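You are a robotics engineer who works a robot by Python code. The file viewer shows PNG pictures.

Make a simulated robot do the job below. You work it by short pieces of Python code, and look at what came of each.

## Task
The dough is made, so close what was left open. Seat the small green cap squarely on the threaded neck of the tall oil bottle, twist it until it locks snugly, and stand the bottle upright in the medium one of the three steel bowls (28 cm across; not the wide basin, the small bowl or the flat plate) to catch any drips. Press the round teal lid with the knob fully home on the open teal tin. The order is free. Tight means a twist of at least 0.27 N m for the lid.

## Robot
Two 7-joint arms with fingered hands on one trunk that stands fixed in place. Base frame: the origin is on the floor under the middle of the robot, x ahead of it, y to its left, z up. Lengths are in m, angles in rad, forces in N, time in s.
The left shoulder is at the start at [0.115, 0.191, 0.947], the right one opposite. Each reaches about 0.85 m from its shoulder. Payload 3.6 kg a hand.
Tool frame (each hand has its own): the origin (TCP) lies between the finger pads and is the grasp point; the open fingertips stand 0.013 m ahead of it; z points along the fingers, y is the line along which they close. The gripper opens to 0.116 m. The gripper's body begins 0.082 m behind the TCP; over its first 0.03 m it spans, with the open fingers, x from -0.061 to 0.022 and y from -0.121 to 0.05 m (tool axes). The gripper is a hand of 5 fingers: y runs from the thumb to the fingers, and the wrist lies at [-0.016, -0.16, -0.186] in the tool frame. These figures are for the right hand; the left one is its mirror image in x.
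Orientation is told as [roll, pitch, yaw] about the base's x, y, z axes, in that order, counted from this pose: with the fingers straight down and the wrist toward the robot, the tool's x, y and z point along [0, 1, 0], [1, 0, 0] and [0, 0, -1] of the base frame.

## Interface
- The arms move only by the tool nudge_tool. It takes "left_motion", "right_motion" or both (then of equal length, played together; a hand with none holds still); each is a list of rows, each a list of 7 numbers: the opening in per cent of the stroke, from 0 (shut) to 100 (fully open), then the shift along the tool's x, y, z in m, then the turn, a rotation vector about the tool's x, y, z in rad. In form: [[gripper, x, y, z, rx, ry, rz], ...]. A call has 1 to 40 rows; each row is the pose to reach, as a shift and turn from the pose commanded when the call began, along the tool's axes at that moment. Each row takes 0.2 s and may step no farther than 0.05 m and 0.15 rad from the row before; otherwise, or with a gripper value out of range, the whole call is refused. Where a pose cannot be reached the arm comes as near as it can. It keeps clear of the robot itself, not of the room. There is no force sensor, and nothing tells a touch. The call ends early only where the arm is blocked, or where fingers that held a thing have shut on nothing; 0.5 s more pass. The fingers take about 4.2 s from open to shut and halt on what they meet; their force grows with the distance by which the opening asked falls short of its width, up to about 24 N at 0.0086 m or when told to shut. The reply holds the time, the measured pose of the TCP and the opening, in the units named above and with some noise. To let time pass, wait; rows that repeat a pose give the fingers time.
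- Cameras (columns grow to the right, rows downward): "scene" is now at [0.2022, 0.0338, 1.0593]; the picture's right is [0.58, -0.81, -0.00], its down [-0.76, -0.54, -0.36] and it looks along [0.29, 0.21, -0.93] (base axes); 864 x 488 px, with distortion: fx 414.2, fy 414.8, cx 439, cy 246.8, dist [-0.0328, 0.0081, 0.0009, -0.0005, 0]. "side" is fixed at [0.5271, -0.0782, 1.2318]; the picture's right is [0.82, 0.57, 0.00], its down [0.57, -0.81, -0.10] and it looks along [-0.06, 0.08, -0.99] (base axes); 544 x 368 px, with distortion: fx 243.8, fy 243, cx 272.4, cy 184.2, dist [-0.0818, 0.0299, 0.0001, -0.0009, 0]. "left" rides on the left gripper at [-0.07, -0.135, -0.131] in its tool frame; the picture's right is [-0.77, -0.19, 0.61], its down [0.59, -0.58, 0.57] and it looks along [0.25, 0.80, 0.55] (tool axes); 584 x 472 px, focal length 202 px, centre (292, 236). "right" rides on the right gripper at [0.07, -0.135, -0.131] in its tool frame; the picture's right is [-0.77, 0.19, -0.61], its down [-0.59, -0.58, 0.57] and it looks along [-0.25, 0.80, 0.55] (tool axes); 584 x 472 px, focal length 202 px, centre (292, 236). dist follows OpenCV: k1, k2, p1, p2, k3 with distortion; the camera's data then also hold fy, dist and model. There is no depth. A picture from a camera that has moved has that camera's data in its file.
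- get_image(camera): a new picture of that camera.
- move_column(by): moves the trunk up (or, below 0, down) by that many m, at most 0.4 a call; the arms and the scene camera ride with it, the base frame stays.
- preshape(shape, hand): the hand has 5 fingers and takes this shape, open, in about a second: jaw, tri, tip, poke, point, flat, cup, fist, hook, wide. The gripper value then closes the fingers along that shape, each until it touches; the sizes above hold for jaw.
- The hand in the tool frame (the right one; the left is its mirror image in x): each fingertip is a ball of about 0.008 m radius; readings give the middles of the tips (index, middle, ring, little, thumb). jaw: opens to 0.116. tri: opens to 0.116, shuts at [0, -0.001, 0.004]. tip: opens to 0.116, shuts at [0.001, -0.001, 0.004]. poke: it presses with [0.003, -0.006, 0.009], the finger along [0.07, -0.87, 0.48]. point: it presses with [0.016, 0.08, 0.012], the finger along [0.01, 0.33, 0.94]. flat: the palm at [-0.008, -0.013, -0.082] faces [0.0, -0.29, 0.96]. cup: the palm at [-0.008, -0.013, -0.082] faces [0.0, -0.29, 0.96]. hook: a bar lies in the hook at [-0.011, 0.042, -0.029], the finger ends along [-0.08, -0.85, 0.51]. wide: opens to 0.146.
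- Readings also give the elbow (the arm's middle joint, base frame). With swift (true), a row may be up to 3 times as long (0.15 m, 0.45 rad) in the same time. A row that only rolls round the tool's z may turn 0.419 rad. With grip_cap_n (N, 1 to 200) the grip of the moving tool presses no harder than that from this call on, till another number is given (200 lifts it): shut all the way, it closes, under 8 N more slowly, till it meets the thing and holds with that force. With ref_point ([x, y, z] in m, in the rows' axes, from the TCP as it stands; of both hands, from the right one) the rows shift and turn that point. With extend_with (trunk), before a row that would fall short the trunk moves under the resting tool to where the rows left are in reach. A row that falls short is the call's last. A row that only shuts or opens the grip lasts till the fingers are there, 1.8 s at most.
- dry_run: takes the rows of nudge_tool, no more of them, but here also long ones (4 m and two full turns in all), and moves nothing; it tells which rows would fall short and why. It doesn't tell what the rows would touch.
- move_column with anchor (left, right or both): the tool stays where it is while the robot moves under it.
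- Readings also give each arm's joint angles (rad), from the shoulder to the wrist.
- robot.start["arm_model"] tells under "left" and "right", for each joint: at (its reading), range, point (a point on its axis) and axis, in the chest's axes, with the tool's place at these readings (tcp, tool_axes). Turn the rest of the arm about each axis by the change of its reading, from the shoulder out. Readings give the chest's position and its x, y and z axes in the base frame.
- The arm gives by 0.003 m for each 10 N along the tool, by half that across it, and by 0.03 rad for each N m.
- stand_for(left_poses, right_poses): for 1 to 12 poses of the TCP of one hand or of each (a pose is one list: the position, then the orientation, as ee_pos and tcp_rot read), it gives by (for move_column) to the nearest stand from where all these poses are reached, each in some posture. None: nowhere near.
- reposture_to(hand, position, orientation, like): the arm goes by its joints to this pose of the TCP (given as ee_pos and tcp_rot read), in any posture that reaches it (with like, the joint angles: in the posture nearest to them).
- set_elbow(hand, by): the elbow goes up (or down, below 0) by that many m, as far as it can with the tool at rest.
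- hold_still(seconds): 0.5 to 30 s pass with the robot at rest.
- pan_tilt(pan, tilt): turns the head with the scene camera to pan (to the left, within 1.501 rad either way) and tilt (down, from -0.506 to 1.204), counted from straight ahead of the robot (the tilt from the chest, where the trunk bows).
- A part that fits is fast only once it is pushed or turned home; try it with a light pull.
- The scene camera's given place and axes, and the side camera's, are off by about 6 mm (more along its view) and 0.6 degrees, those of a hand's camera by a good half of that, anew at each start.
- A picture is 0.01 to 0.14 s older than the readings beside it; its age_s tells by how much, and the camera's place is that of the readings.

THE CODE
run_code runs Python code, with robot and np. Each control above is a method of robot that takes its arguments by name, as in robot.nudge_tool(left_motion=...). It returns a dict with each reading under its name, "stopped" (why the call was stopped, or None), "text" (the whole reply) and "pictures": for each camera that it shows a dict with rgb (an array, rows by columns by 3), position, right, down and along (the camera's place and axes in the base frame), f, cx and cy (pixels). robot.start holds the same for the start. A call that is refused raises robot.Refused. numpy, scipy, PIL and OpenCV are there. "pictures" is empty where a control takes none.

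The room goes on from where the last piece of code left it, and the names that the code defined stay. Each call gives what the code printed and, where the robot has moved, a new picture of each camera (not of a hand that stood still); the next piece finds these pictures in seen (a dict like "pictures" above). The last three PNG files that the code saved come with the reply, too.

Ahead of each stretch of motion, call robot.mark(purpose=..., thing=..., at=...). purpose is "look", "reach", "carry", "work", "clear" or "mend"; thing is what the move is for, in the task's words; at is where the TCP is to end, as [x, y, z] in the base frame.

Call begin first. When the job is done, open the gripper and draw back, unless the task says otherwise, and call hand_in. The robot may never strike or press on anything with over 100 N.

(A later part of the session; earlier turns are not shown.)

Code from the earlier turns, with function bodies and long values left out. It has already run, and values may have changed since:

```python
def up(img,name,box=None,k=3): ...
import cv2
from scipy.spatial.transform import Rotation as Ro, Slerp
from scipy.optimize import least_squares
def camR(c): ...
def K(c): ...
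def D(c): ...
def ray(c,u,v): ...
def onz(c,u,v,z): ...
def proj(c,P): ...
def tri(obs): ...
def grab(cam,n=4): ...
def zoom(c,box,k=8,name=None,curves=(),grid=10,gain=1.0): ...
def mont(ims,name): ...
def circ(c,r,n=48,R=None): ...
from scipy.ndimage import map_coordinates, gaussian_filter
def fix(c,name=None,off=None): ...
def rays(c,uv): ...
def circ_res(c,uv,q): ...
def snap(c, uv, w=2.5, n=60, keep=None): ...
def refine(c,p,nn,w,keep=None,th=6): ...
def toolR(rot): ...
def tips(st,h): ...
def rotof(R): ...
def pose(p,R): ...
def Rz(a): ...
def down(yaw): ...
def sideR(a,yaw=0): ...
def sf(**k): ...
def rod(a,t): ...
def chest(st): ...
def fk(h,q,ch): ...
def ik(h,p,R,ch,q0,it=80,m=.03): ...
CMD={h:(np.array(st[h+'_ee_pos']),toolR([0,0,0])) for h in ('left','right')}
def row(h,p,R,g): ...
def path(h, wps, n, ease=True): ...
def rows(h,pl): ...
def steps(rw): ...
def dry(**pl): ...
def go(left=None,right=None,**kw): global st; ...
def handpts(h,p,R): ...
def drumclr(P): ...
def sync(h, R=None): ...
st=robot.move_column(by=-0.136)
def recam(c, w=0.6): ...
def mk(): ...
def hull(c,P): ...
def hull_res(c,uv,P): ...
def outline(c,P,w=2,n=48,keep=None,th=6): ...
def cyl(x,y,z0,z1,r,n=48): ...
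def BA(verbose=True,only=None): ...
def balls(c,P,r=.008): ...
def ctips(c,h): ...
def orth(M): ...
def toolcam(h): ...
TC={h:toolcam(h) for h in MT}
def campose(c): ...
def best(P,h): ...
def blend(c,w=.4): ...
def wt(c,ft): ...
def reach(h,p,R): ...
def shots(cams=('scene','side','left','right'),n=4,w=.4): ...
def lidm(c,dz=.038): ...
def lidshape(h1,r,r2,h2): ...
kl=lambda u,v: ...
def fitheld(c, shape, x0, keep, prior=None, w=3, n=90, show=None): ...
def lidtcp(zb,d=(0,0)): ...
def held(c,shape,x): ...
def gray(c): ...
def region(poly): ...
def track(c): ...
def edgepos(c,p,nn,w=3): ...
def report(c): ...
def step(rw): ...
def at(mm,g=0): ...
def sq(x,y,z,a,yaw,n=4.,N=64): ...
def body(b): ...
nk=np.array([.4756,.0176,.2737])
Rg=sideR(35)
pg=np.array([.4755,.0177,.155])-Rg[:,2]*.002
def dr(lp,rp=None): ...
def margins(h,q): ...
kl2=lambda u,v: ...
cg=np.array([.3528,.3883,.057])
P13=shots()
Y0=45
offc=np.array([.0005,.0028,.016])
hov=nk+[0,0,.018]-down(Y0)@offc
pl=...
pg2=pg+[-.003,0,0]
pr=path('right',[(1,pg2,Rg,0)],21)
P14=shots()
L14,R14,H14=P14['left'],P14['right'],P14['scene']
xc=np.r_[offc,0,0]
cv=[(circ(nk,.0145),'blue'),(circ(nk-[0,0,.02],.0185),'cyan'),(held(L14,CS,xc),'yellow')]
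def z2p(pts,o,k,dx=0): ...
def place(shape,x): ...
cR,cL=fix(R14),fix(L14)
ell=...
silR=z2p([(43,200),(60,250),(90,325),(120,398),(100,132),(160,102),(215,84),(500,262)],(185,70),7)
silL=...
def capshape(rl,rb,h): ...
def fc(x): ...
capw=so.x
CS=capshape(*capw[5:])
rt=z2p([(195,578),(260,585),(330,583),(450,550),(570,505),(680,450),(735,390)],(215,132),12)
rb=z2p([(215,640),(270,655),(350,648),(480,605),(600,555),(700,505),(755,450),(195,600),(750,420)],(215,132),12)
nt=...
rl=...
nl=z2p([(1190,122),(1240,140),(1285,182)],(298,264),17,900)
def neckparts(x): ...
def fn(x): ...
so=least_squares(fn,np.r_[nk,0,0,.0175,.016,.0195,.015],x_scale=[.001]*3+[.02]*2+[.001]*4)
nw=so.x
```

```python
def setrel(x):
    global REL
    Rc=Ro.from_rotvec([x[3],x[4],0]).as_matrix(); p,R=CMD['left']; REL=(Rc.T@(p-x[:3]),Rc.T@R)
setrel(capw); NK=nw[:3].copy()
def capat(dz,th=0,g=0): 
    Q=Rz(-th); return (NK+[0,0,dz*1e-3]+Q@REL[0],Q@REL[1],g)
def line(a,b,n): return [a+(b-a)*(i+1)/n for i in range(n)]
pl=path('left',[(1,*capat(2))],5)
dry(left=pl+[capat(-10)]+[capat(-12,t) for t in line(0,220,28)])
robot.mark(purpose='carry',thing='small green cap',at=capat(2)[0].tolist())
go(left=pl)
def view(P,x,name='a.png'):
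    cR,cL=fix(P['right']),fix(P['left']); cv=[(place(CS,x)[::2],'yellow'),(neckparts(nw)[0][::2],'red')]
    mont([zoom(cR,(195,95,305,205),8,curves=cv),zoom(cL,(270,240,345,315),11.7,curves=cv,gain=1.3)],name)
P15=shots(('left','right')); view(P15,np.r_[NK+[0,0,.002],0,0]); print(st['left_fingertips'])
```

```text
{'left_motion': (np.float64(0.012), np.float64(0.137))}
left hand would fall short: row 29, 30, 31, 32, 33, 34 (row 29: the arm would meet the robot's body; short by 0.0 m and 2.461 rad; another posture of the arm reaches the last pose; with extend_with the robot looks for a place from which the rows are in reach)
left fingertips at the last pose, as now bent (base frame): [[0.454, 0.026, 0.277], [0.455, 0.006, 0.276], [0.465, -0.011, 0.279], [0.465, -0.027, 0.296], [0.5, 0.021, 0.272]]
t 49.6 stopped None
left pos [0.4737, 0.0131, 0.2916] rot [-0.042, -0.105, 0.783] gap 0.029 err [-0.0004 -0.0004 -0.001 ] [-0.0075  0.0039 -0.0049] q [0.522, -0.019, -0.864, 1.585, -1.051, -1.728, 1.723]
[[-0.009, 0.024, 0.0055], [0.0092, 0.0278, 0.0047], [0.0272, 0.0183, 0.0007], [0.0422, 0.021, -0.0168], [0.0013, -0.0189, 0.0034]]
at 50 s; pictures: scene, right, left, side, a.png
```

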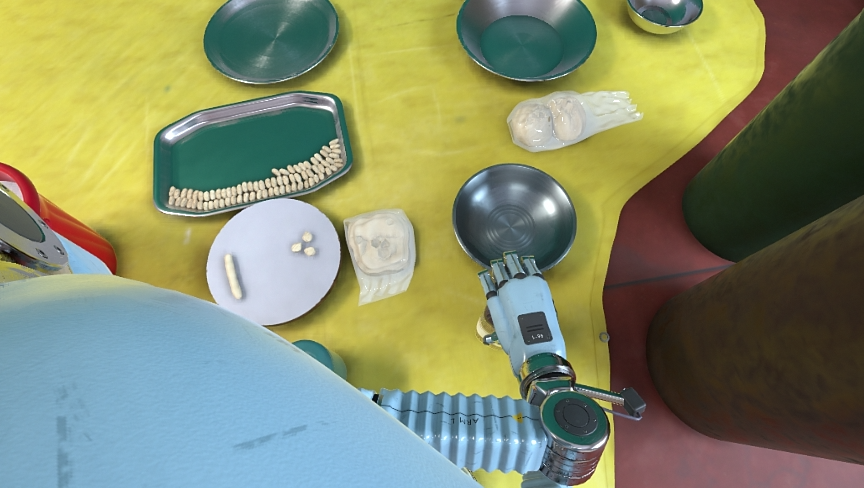

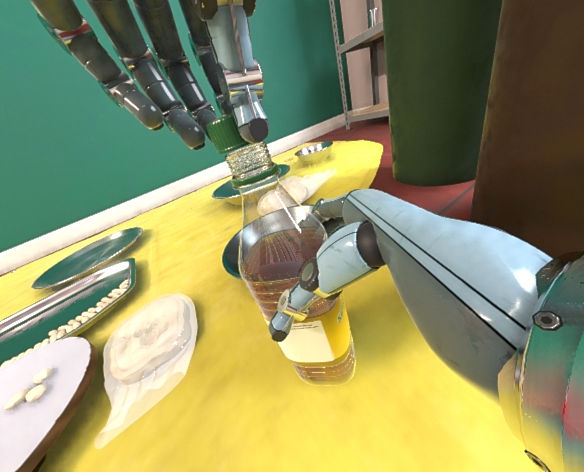

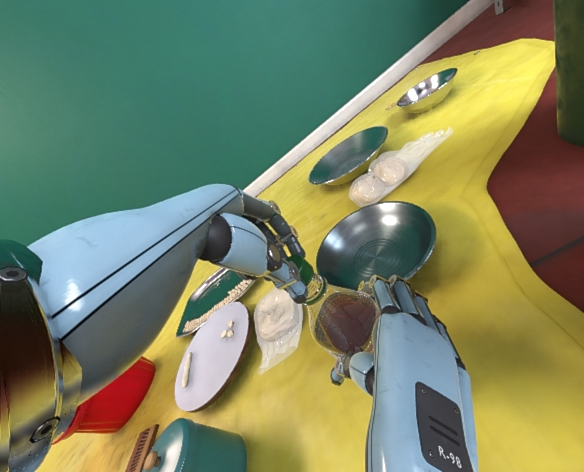

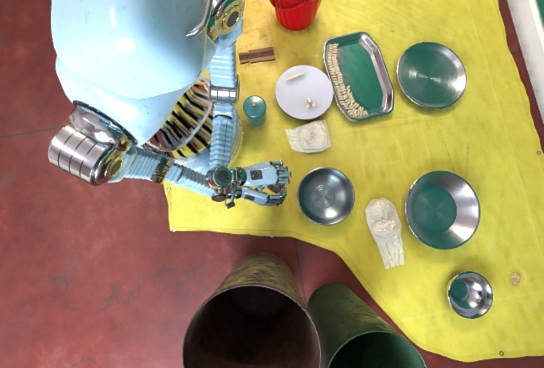

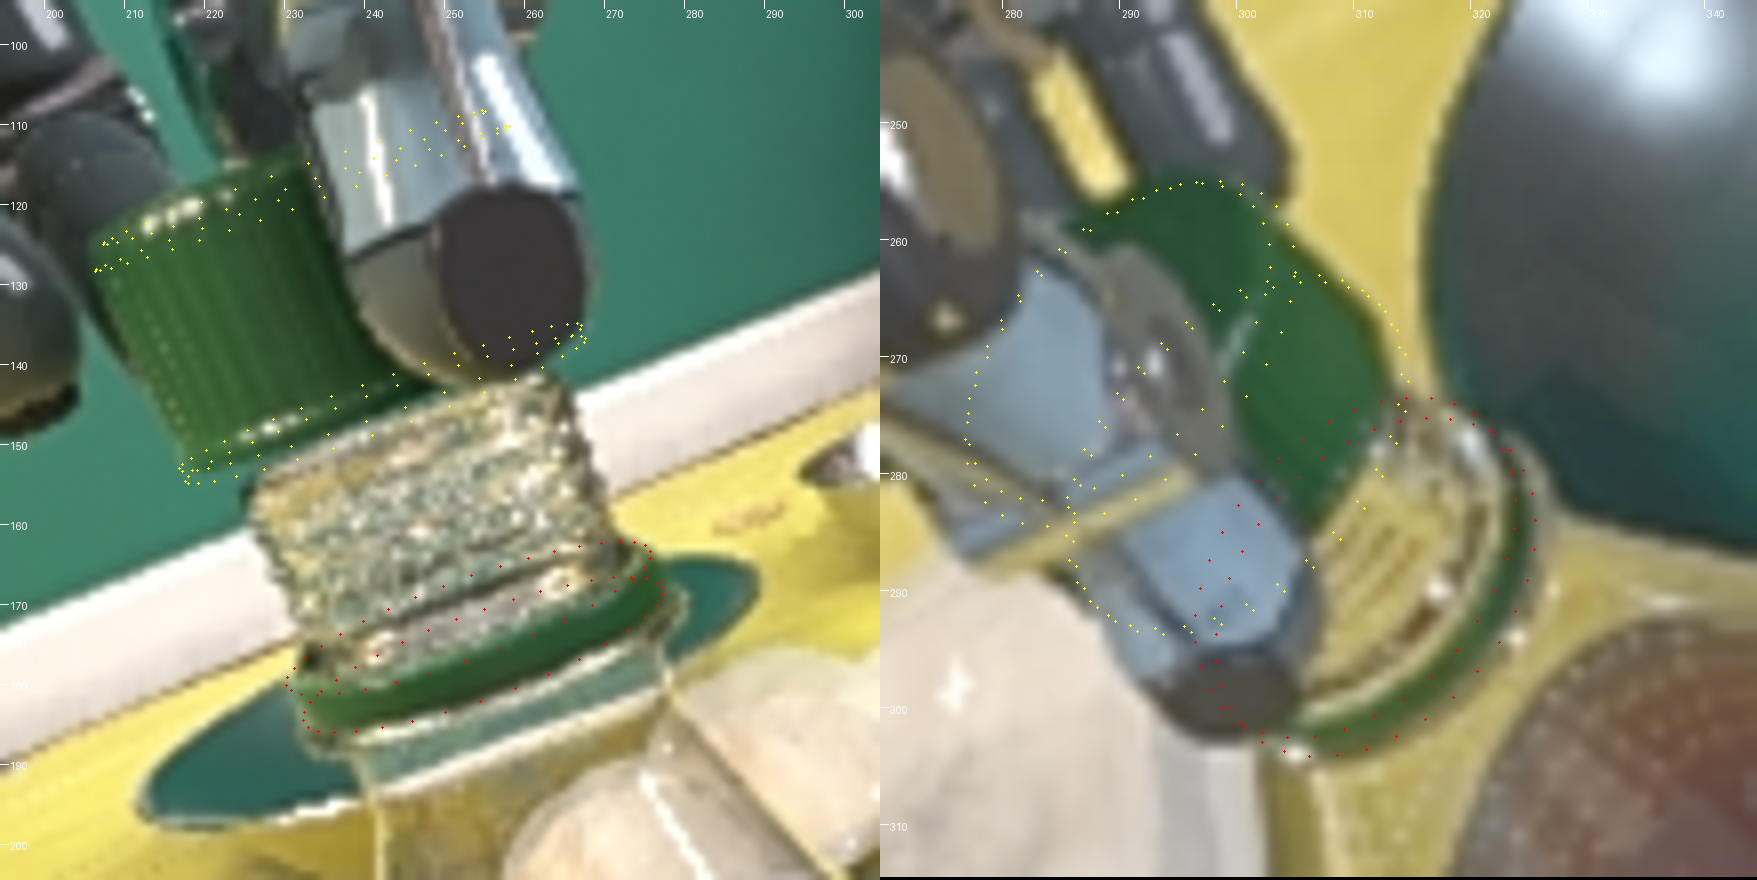

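```python
cR,cL=fix(P15['right']),fix(P15['left'])
silR=z2p([(88,250),(165,455),(178,478),(110,218),(160,193),(220,167),(290,146),(215,470)],(195,95),8)
silL=z2p([(1075,212),(1125,190),(1180,175),(1225,183),(1262,215),(1320,268),(1365,310),(1388,370),(1383,425),(1355,485),(1320,530)],(270,240),11.7,880)
rl=z2p([(1535,520),(1520,600),(1480,675),(1420,730),(1360,757),(1290,757)],(270,240),11.7,880)
print(hull_res(cL,rl,neckparts(nw)[0]).round(1))
so=least_squares(lambda x:np.r_[hull_res(cR,silR,place(CS,x)),hull_res(cL,silL,place(CS,x))+.4],np.r_[NK+[0,0,.002],0,0],x_scale=[.001]*3+[.02]*2); print(so.x,so.x[:3]-NK,so.fun.round(1)); c15=so.x
mont([zoom(fix(P['left']),(275,245,325,305),12,gain=1.4) for P in (P13,P14,P15)],'a.png')
mont([zoom(cR,(198,105,278,175),11,gain=1.3),zoom(cR,(198,105,278,175),11,gain=1.3,curves=[(place(CS,c15),'yellow')])],'b.png')
```

```text
[-0.1 -0.1  0.4  0.5  0.5  0.3]
[ 0.4761  0.0173  0.2778 -0.0239 -0.0132] [-0.0003  0.0003  0.0034] [-0.8  0.3  0.5  0.1  0.4  0.5 -0.2  0.3  0.9  0.4  0.5 -0.  -0.4 -0.4 -0.3  0.1  0.4  0.3  0.1]
at 50 s; pictures: a.png, b.png
```

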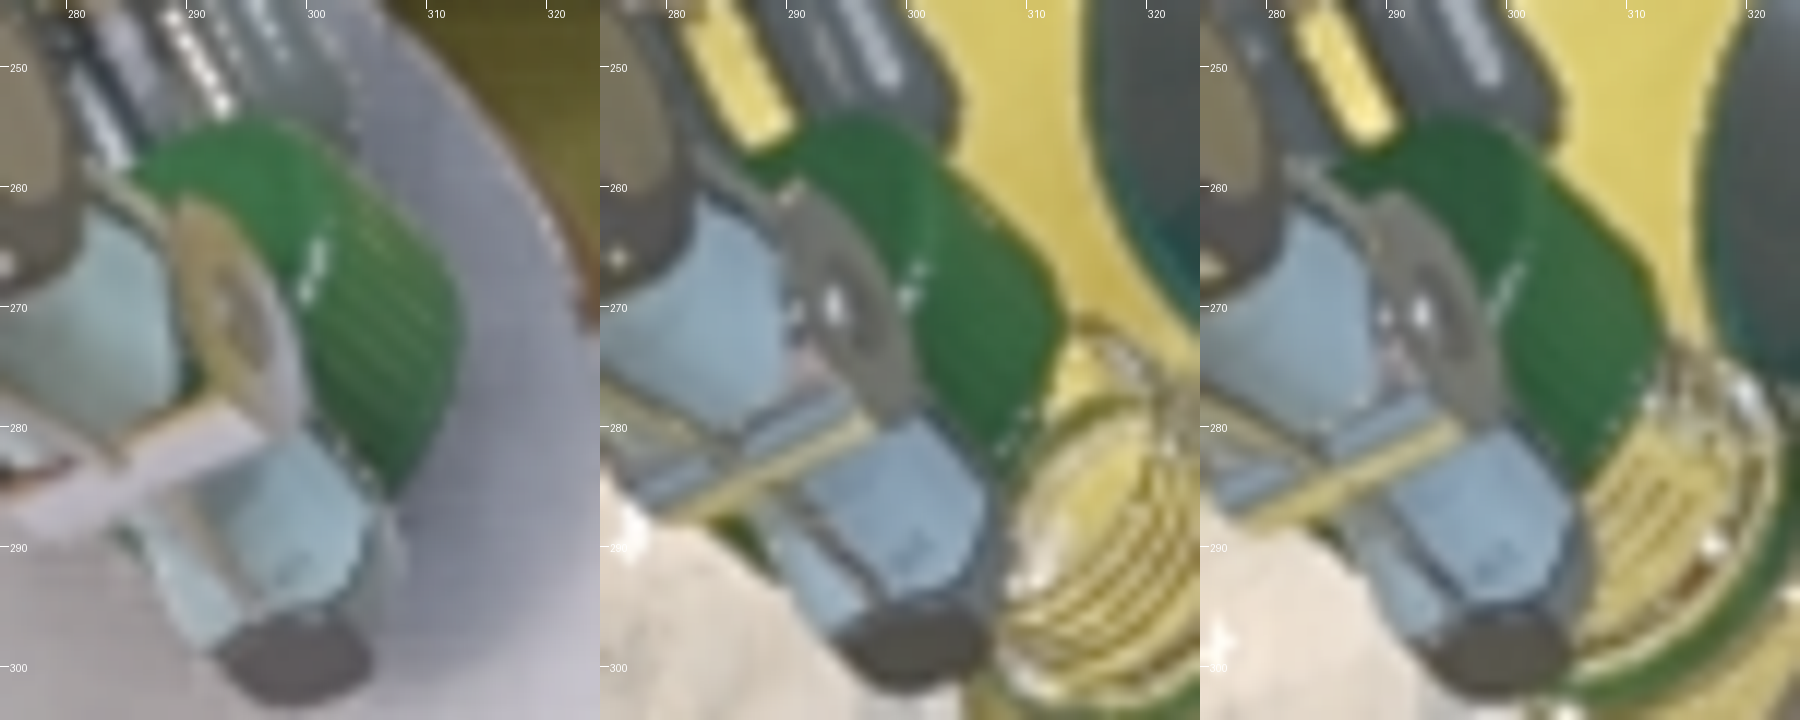

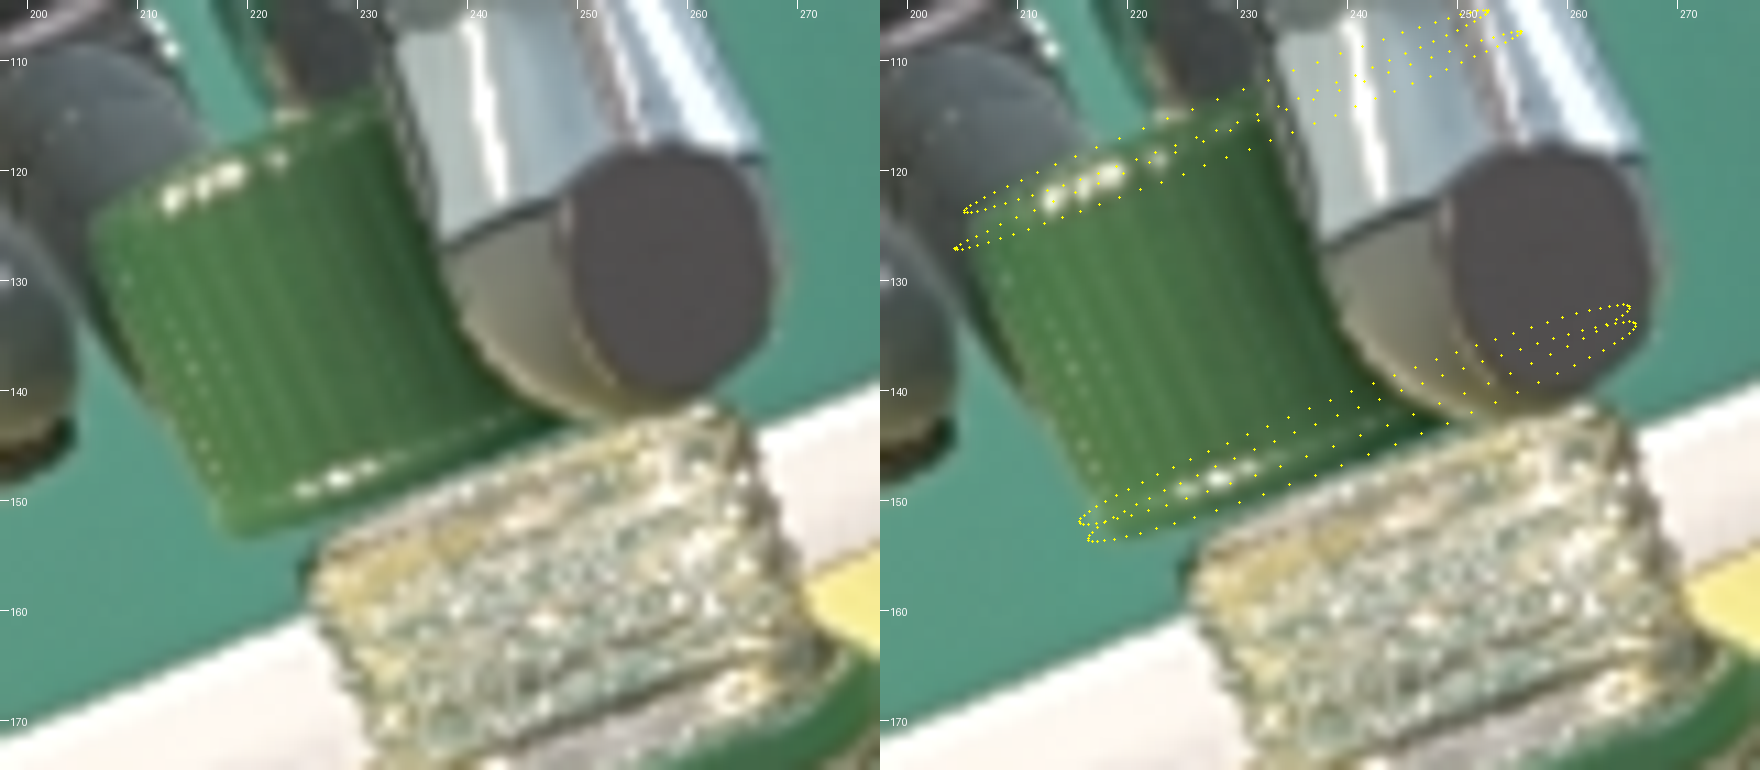

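```python
setrel(np.r_[c15[:3],-.015,0])
robot.mark(purpose='carry',thing='small green cap',at=capat(-12)[0].tolist())
go(left=[capat(z) for z in (2,-1,-4,-7,-10,-12)])
P16=shots(('left','right')); view(P16,np.r_[NK+[0,0,-.012],0,0]); print(st['left_fingertips'],st['right_ee_pos'],st['right_tcp_rot'])
```

```text
t 51.0 stopped None
left pos [0.4743, 0.0124, 0.2758] rot [-0.033, -0.122, 0.784] gap 0.029 err [-0.0001 -0.0006 -0.0013] [-0.0041 -0.0017 -0.0029] q [0.532, -0.031, -0.859, 1.51, -1.058, -1.703, 1.768]
[[-0.009, 0.024, 0.0055], [0.0092, 0.0278, 0.0047], [0.0272, 0.0183, 0.0007], [0.0422, 0.021, -0.0168], [-0.0017, -0.0201, 0.0048]] [0.4728, 0.0154, 0.1558] [0.96, -0.009, -0.007]
at 51 s; pictures: scene, left, side, a.png
```

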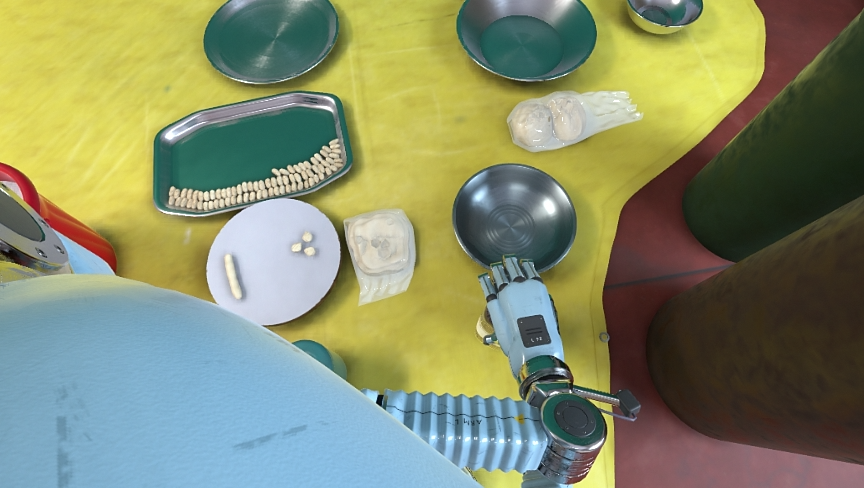

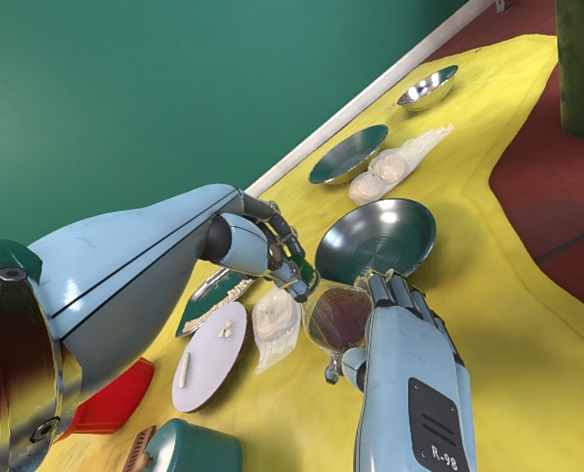

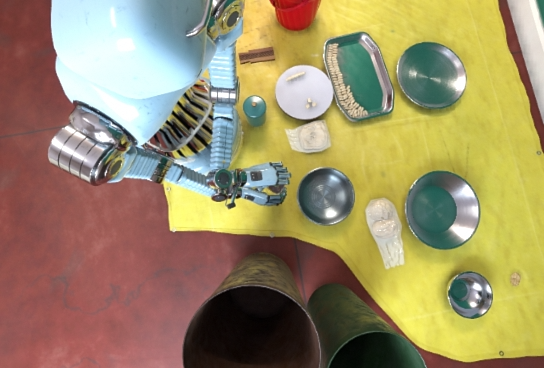

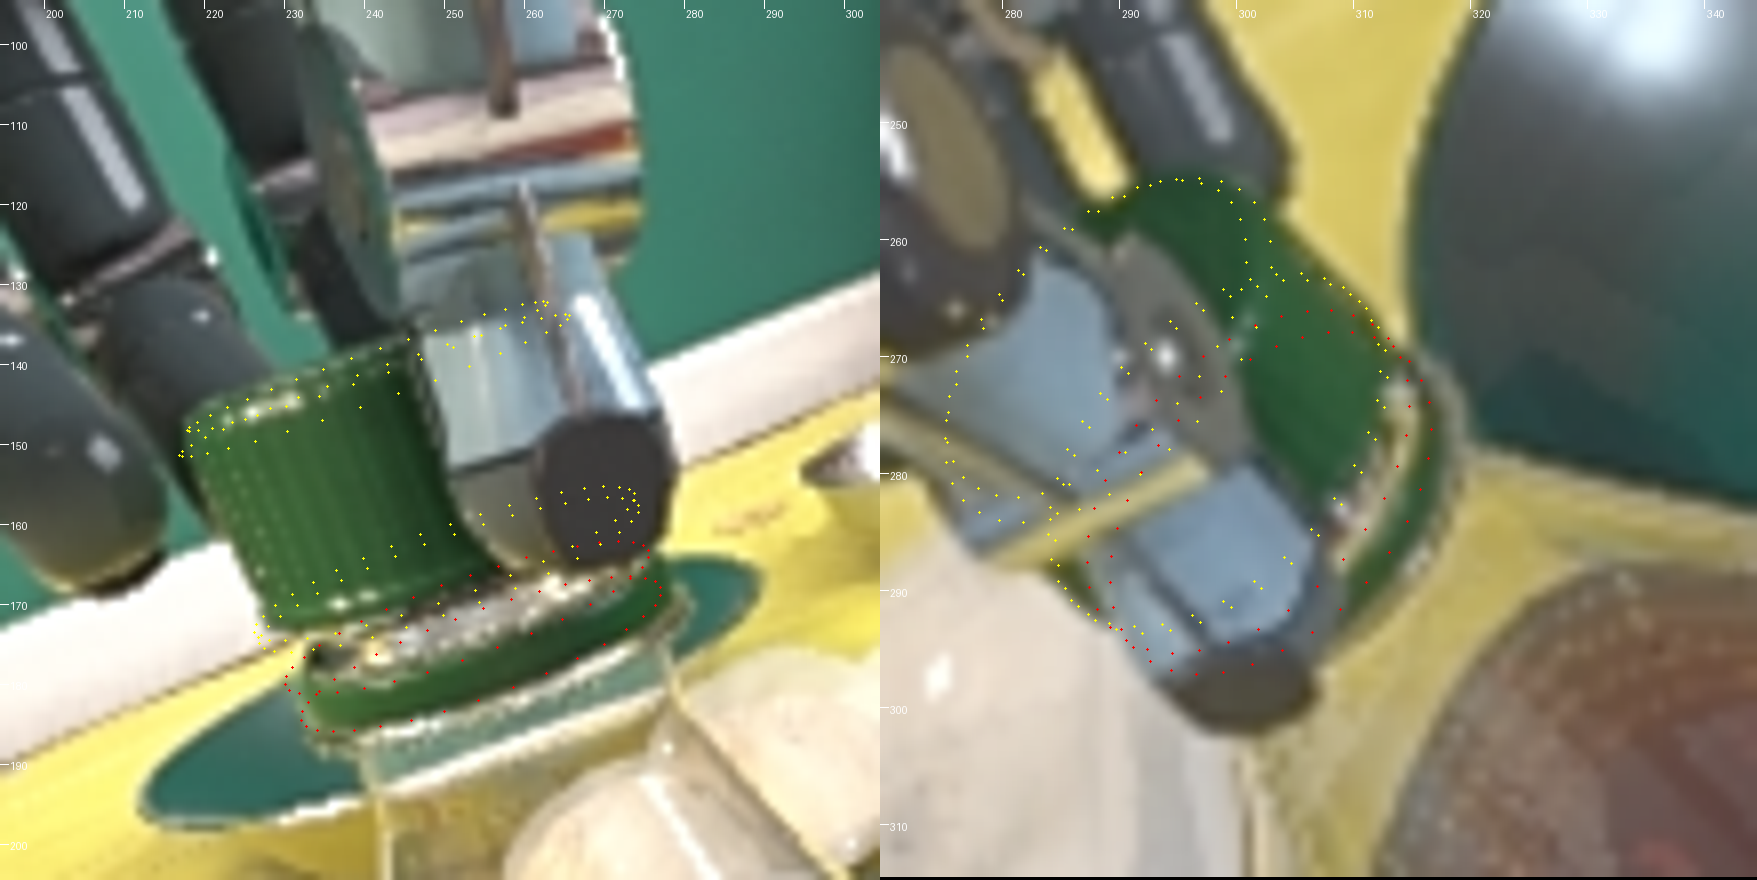

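```python
NK=NK+[.0003,-.0004,0]
for T1 in (172,165,155,145):
    pl=[capat(-13.3,3)]+[capat(-13.5-t/360*3,t) for t in line(3,T1,20)]
    r=robot.dry_run(left_motion=rows('left',pl))['text']; print(T1,r.split('\n')[0])
    if r.startswith('every'): break
robot.mark(purpose='work',thing='small green cap',at=pl[-1][0].tolist())
go(left=pl)
P17=shots(('left','right')); view(P17,np.r_[NK+[0,0,-.013],0,0]); print(st['text'])
```

```text
172 every row is in reach
t 55.6 stopped None
left pos [0.4782, 0.0235, 0.2752] rot [-0.028, -0.125, -2.212] gap 0.0294 err [-0.      0.0026  0.001 ] [-0.0015  0.0001  0.0037] q [1.426, 0.744, -1.534, 1.141, -0.716, 1.044, 1.075]
time: 55.6
left_ee_pos: [0.4782, 0.0235, 0.2752]
left_tcp_rot: [-0.028, -0.125, -2.212]
left_finger_gap: 0.0294
left_shape: jaw
left_fingertips: [[-0.008, 0.0239, 0.0042], [0.0101, 0.0255, 0.0034], [0.0272, 0.0183, 0.0007], [0.0422, 0.021, -0.0168], [-0.0003, -0.0206, 0.0034]]
left_joint angles: [1.426, 0.744, -1.534, 1.141, -0.716, 1.044, 1.075]
left_elbow: [0.4465, 0.3031, 0.6312]
right_ee_pos: [0.4719, 0.0159, 0.1554]
right_tcp_rot: [0.962, -0.009, -0.007]
right_finger_gap: 0.0875
right_shape: jaw
right_fingertips: [[0.0076, 0.0463, 0.0052], [-0.0097, 0.0469, 0.0047], [-0.0272, 0.047, 0.0], [-0.0432, 0.0467, -0.0179], [-0.0002, -0.0501, 0.0051]]
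right_joint angles: [0.382, 0.003, -0.051, 0.925, 2.32, -0.581, -1.566]
right_elbow: [0.1486, -0.1815, 0.4863]
left joints allow a turn about the tool's z of: [4.014, -3.665]
trunk travel left (down, up): [0.0, 0.762]
chest position: [0.1678, 0.0001, 0.8104]
chest axes: [[0.8299, -0.0003, -0.5579], [0.0003, 1.0, -0.0002], [0.5579, 0.0, 0.8299]]
head pan, tilt: [0.621, 1.201]
at 56 s; pictures: scene, right, left, side, a.png
```

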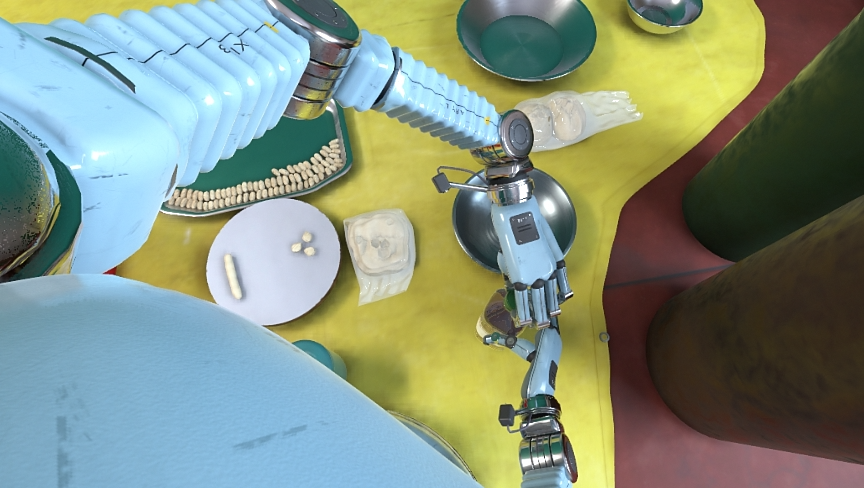

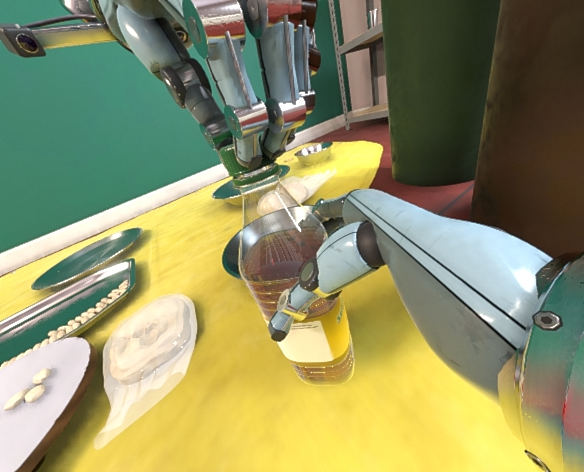

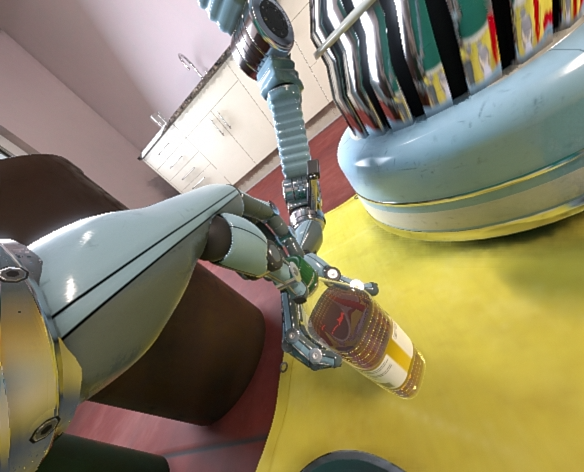

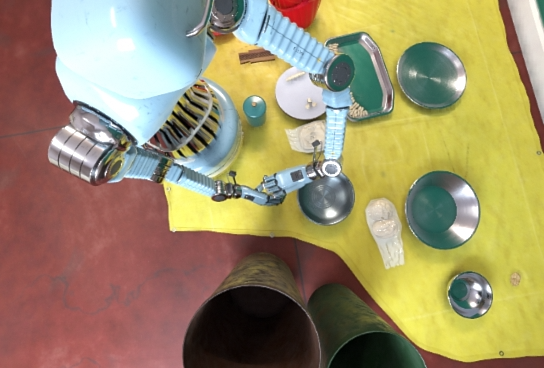

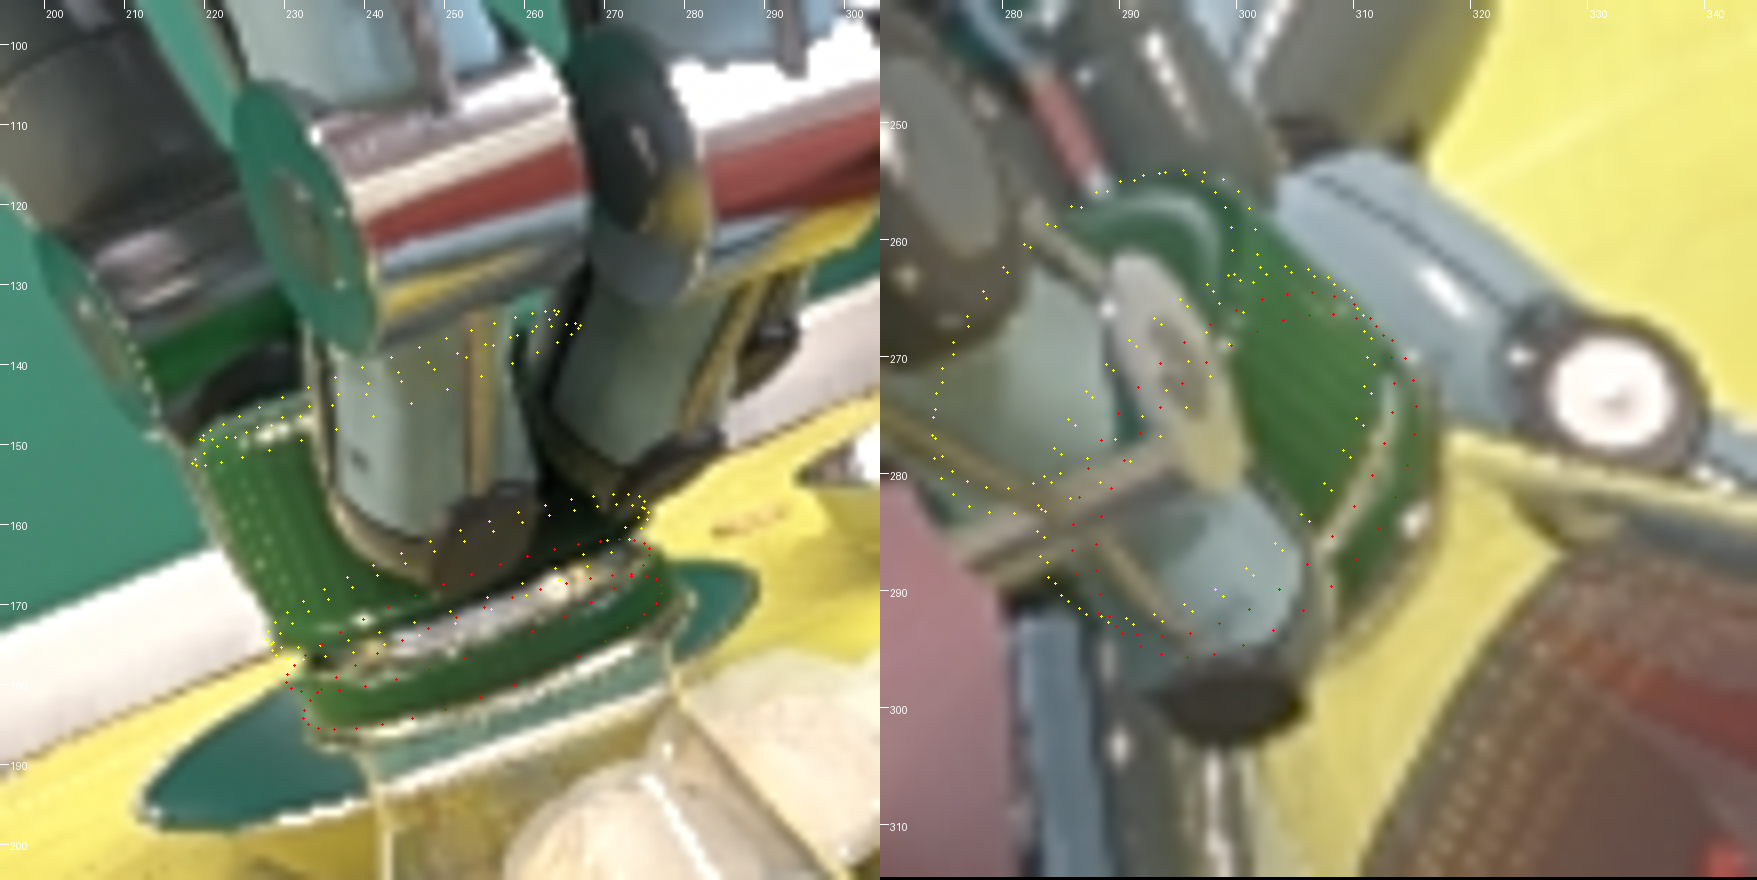

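```python
def tw(yaw,z,g,c=.0022): R=down(yaw); return (np.r_[NK[:2],z]-R[:,1]*c,R,g)
p0,Ra=CMD['left']; y0=np.degrees(rotof(Ra)[2]); tl=Ro.from_matrix(down(y0).T@Ra).as_rotvec(); Y1=42
pl=[(p0,Ra,46)]
n=21
for i in range(1,n+1):
    f=i/n; y=y0+(Y1-y0)*f; w=max(0,1-2*f); p,R,g=tw(y,.2747,46,.0022+.0025*w)
    pl.append((p,R@Ro.from_rotvec(tl*w).as_matrix(),46 if i<n-1 else 41))
dry(left=pl)
robot.mark(purpose='work',thing='small green cap (new grip for the next turn)',at=pl[-1][0].tolist())
go(left=pl)
P18=shots(('left','right')); view(P18,np.r_[NK+[0,0,-.013],0,0]); print(st['left_fingertips'])
```

```text
{'left_motion': (np.float64(0.0009), np.float64(0.141))}
every row is in reach
left fingertips at the last pose, as now bent (base frame): [[0.499, 0.024, 0.27], [0.488, 0.04, 0.27], [0.471, 0.047, 0.274], [0.462, 0.061, 0.291], [0.46, 0.001, 0.271]]
t 61.1 stopped None
left pos [0.4745, 0.0129, 0.2762] rot [-0.004, 0.002, 0.736] gap 0.0456 err [-0.0006 -0.0023  0.0015] [-0.0043 -0.0012  0.003 ] q [0.761, 0.18, -1.08, 1.627, -0.602, -1.904, 1.88]
[[-0.0072, 0.0293, 0.005], [0.0101, 0.0322, 0.0055], [0.0269, 0.0322, 0.0006], [0.0439, 0.0349, -0.0165], [0.0003, -0.0294, 0.0053]]
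at 61 s; pictures: scene, left, side, a.png
```

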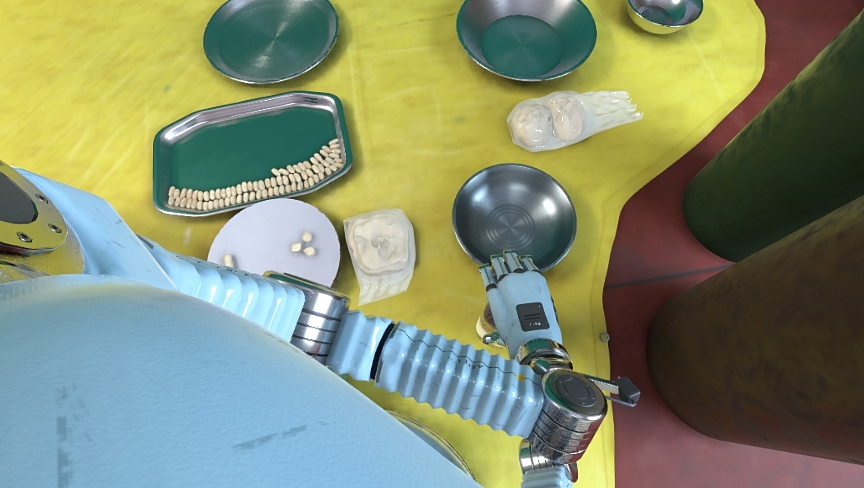

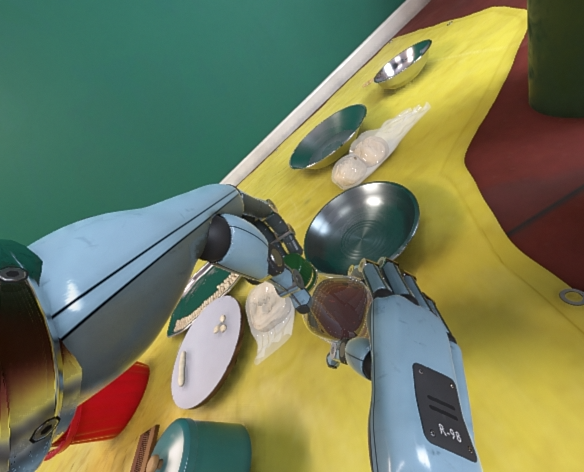

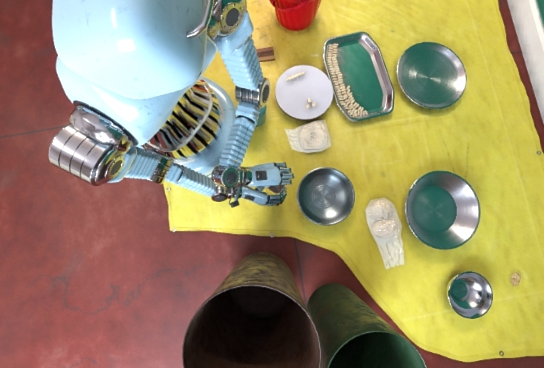

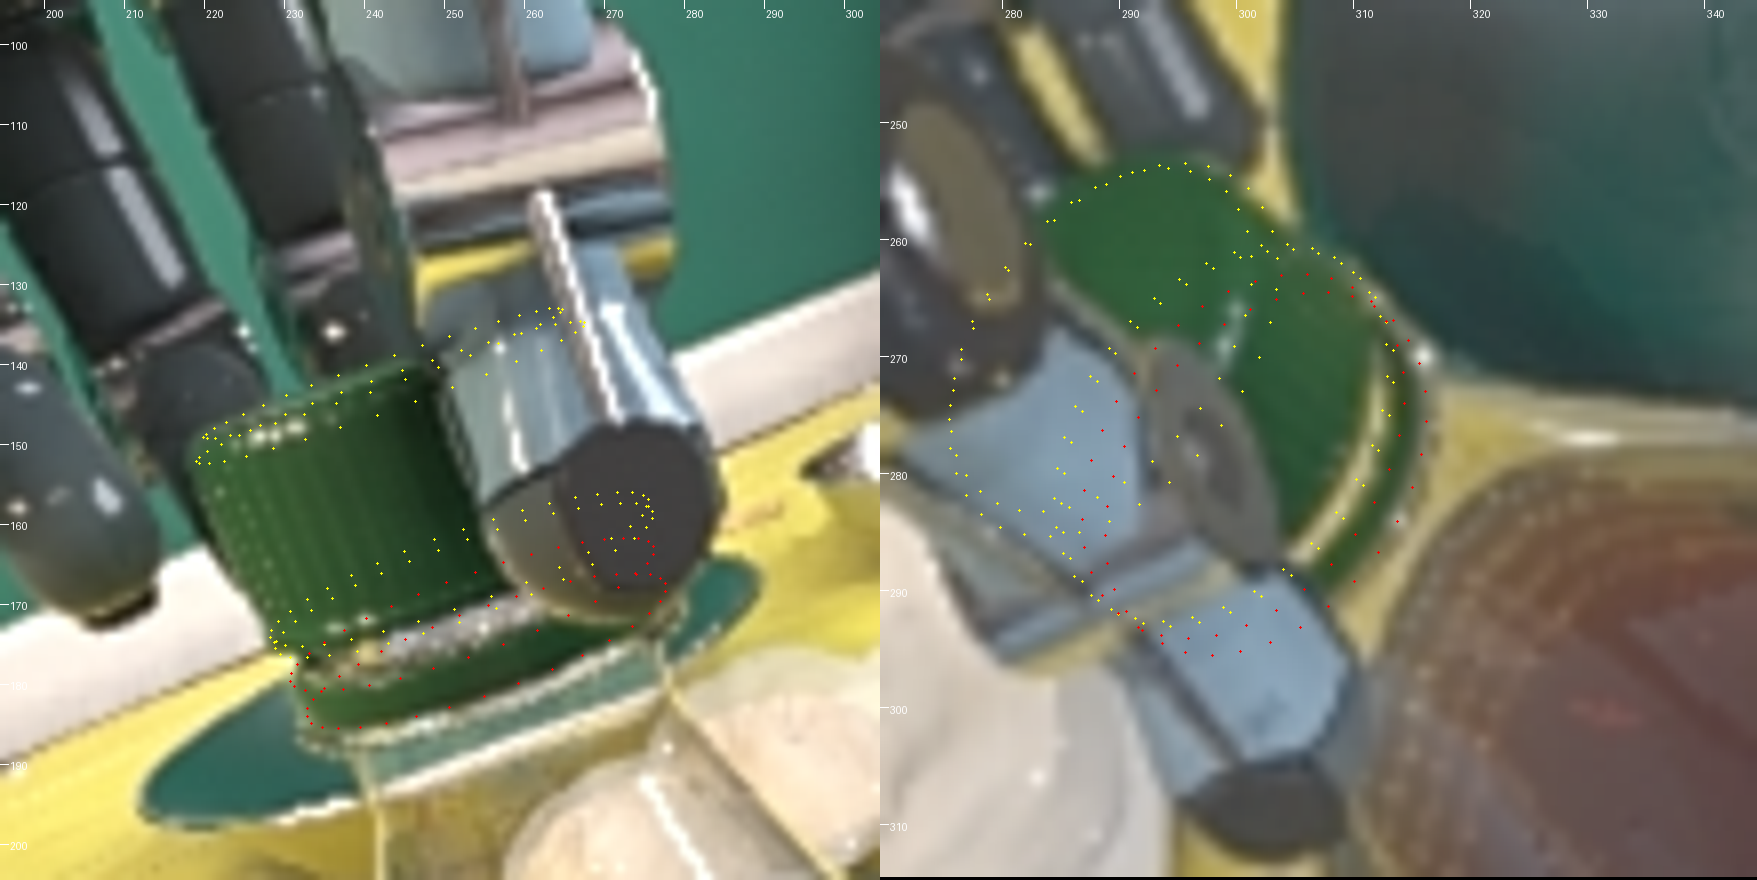

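```python
R18=P18['right']; refR=fix(R18); gR=gray(R18); gmR=np.hypot(*np.gradient(gR))
def regionR(poly):
    m_=np.zeros(gR.shape,np.uint8); cv2.fillPoly(m_,[np.array(poly,np.int32)],1); v,u=np.nonzero((m_>0)&(gmR>3)); return np.c_[u,v].astype(float)
U2=[];X2=[]
for poly,kind,val in [([(5,340),(100,330),(95,410),(45,465),(5,465)],'z',.04),([(5,310),(25,270),(140,220),(145,300),(50,340)],'z',.03),([(5,235),(170,170),(175,190),(5,262)],'z',.04),([(345,60),(395,40),(400,130),(345,130)],'d',2.),([(388,150),(470,150),(470,200),(388,190)],'z',0)]:
    uv=regionR(poly); d=rays(refR,uv); s_=(val-refR['position'][2])/d[:,2] if kind=='z' else np.full(len(d),val); U2.append(uv); X2.append(refR['position']+d*s_[:,None])
U2=np.concatenate(U2);X2=np.concatenate(X2); I2=gR[U2[:,1].astype(int),U2[:,0].astype(int)]
def trackR(c):
    g=gray(c); p0,Ra=R18['tool']; tc=fix(TC['right'])
    def f(x):
        R=Ro.from_rotvec(x[3:6]).as_matrix()@Ra; q=proj(tc,(X2-p0-x[:3])@R)
        return map_coordinates(g,[q[:,1],q[:,0]],order=1,mode='nearest')*(1+x[6])+x[7]*100-I2
    so=least_squares(f,np.zeros(8),loss='soft_l1',f_scale=3,x_scale=[.001]*6+[.01]*2)
    img=c['rgb'].astype(float); seam=[]
    for v in range(332,358,3):
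        pr_=img[v,318:345,2]; g_=np.maximum(-np.gradient(pr_)-8,0); seam.append(318+(g_*np.arange(len(g_))).sum()/max(g_.sum(),1e-6))
    print('  right hand shift mm',(so.x[:3]*1e3).round(2),'rot',so.x[3:6],'torque about z ~ %.2f Nm'%(-so.x[5]/.03),'label seam %.2f'%np.mean(seam)); return so.x
trackR(R18); trackR(P17['right']); trackR(P15['right'])
def zc(y): return .2738-(Y1-y)/360*.003
YAW=Y1
def turn(y1,n,pre=[]):
    global YAW,PP
    pl=pre+[tw(y,zc(y),0) for y in line(YAW,y1,n)]
    robot.mark(purpose='work',thing='small green cap',at=pl[-1][0].tolist())
    go(left=pl); YAW=y1; PP=shots(('left','right')); x=trackR(PP['right']); print('  ',st['left_fingertips'],st['right_tcp_rot']); return x
robot.mark(purpose='work',thing='small green cap',at=CMD['left'][0].tolist())
go(left=[(*CMD['left'],0)]); P19=shots(('left','right')); trackR(P19['right']); print(st['left_fingertips'])
turn(-58,12); P20=PP
view(P19,np.r_[NK+[0,0,-.013],0,0],'a.png'); view(P20,np.r_[NK+[0,0,-.013],0,0],'b.png')
```

```text
right hand shift mm [0. 0. 0.] rot [0. 0. 0.] torque about z ~ -0.00 Nm label seam 328.91
  right hand shift mm [-0.32 -1.31  0.47] rot [-0.     -0.0028 -0.0018] torque about z ~ 0.06 Nm label seam 328.64
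  right hand shift mm [-0.12 -0.2   0.21] rot [-0.0006 -0.0003 -0.0004] torque about z ~ 0.01 Nm label seam 329.35
t 62.5 stopped None
left pos [0.4746, 0.0148, 0.2736] rot [-0.002, -0.006, 0.737] gap 0.0295 err [-0.0005 -0.0004 -0.0011] [ 0.0025 -0.0058  0.004 ] q [0.761, 0.182, -1.084, 1.623, -0.606, -1.901, 1.883]
  right hand shift mm [ 0.08 -0.08  0.23] rot [ 0.0002 -0.0015  0.0001] torque about z ~ -0.00 Nm label seam 328.83
[[-0.0083, 0.0251, 0.0051], [0.01, 0.0259, 0.0052], [0.0267, 0.0189, -0.0003], [0.0439, 0.0221, -0.0176], [-0.0002, -0.0207, 0.0045]]
t 65.3 stopped None
left pos [0.4757, 0.0175, 0.2735] rot [0.007, -0.005, -1.004] gap 0.0288 err [ 0.0001 -0.001   0.0005] [-0.0005 -0.0086  0.0083] q [1.103, 1.014, -1.508, 1.918, -0.351, -0.436, 1.255]
  right hand shift mm [ 0.23 -1.35  0.09] rot [-0.0011 -0.0014 -0.0086] torque about z ~ 0.29 Nm label seam 326.61
   [[-0.0081, 0.0249, 0.0048], [0.0098, 0.0248, 0.0046], [0.0273, 0.0183, 0.0005], [0.0437, 0.0213, -0.0169], [-0.0021, -0.021, 0.004]] [0.96, -0.011, -0.014]
at 65 s; pictures: scene, left, side, a.png, b.png
```

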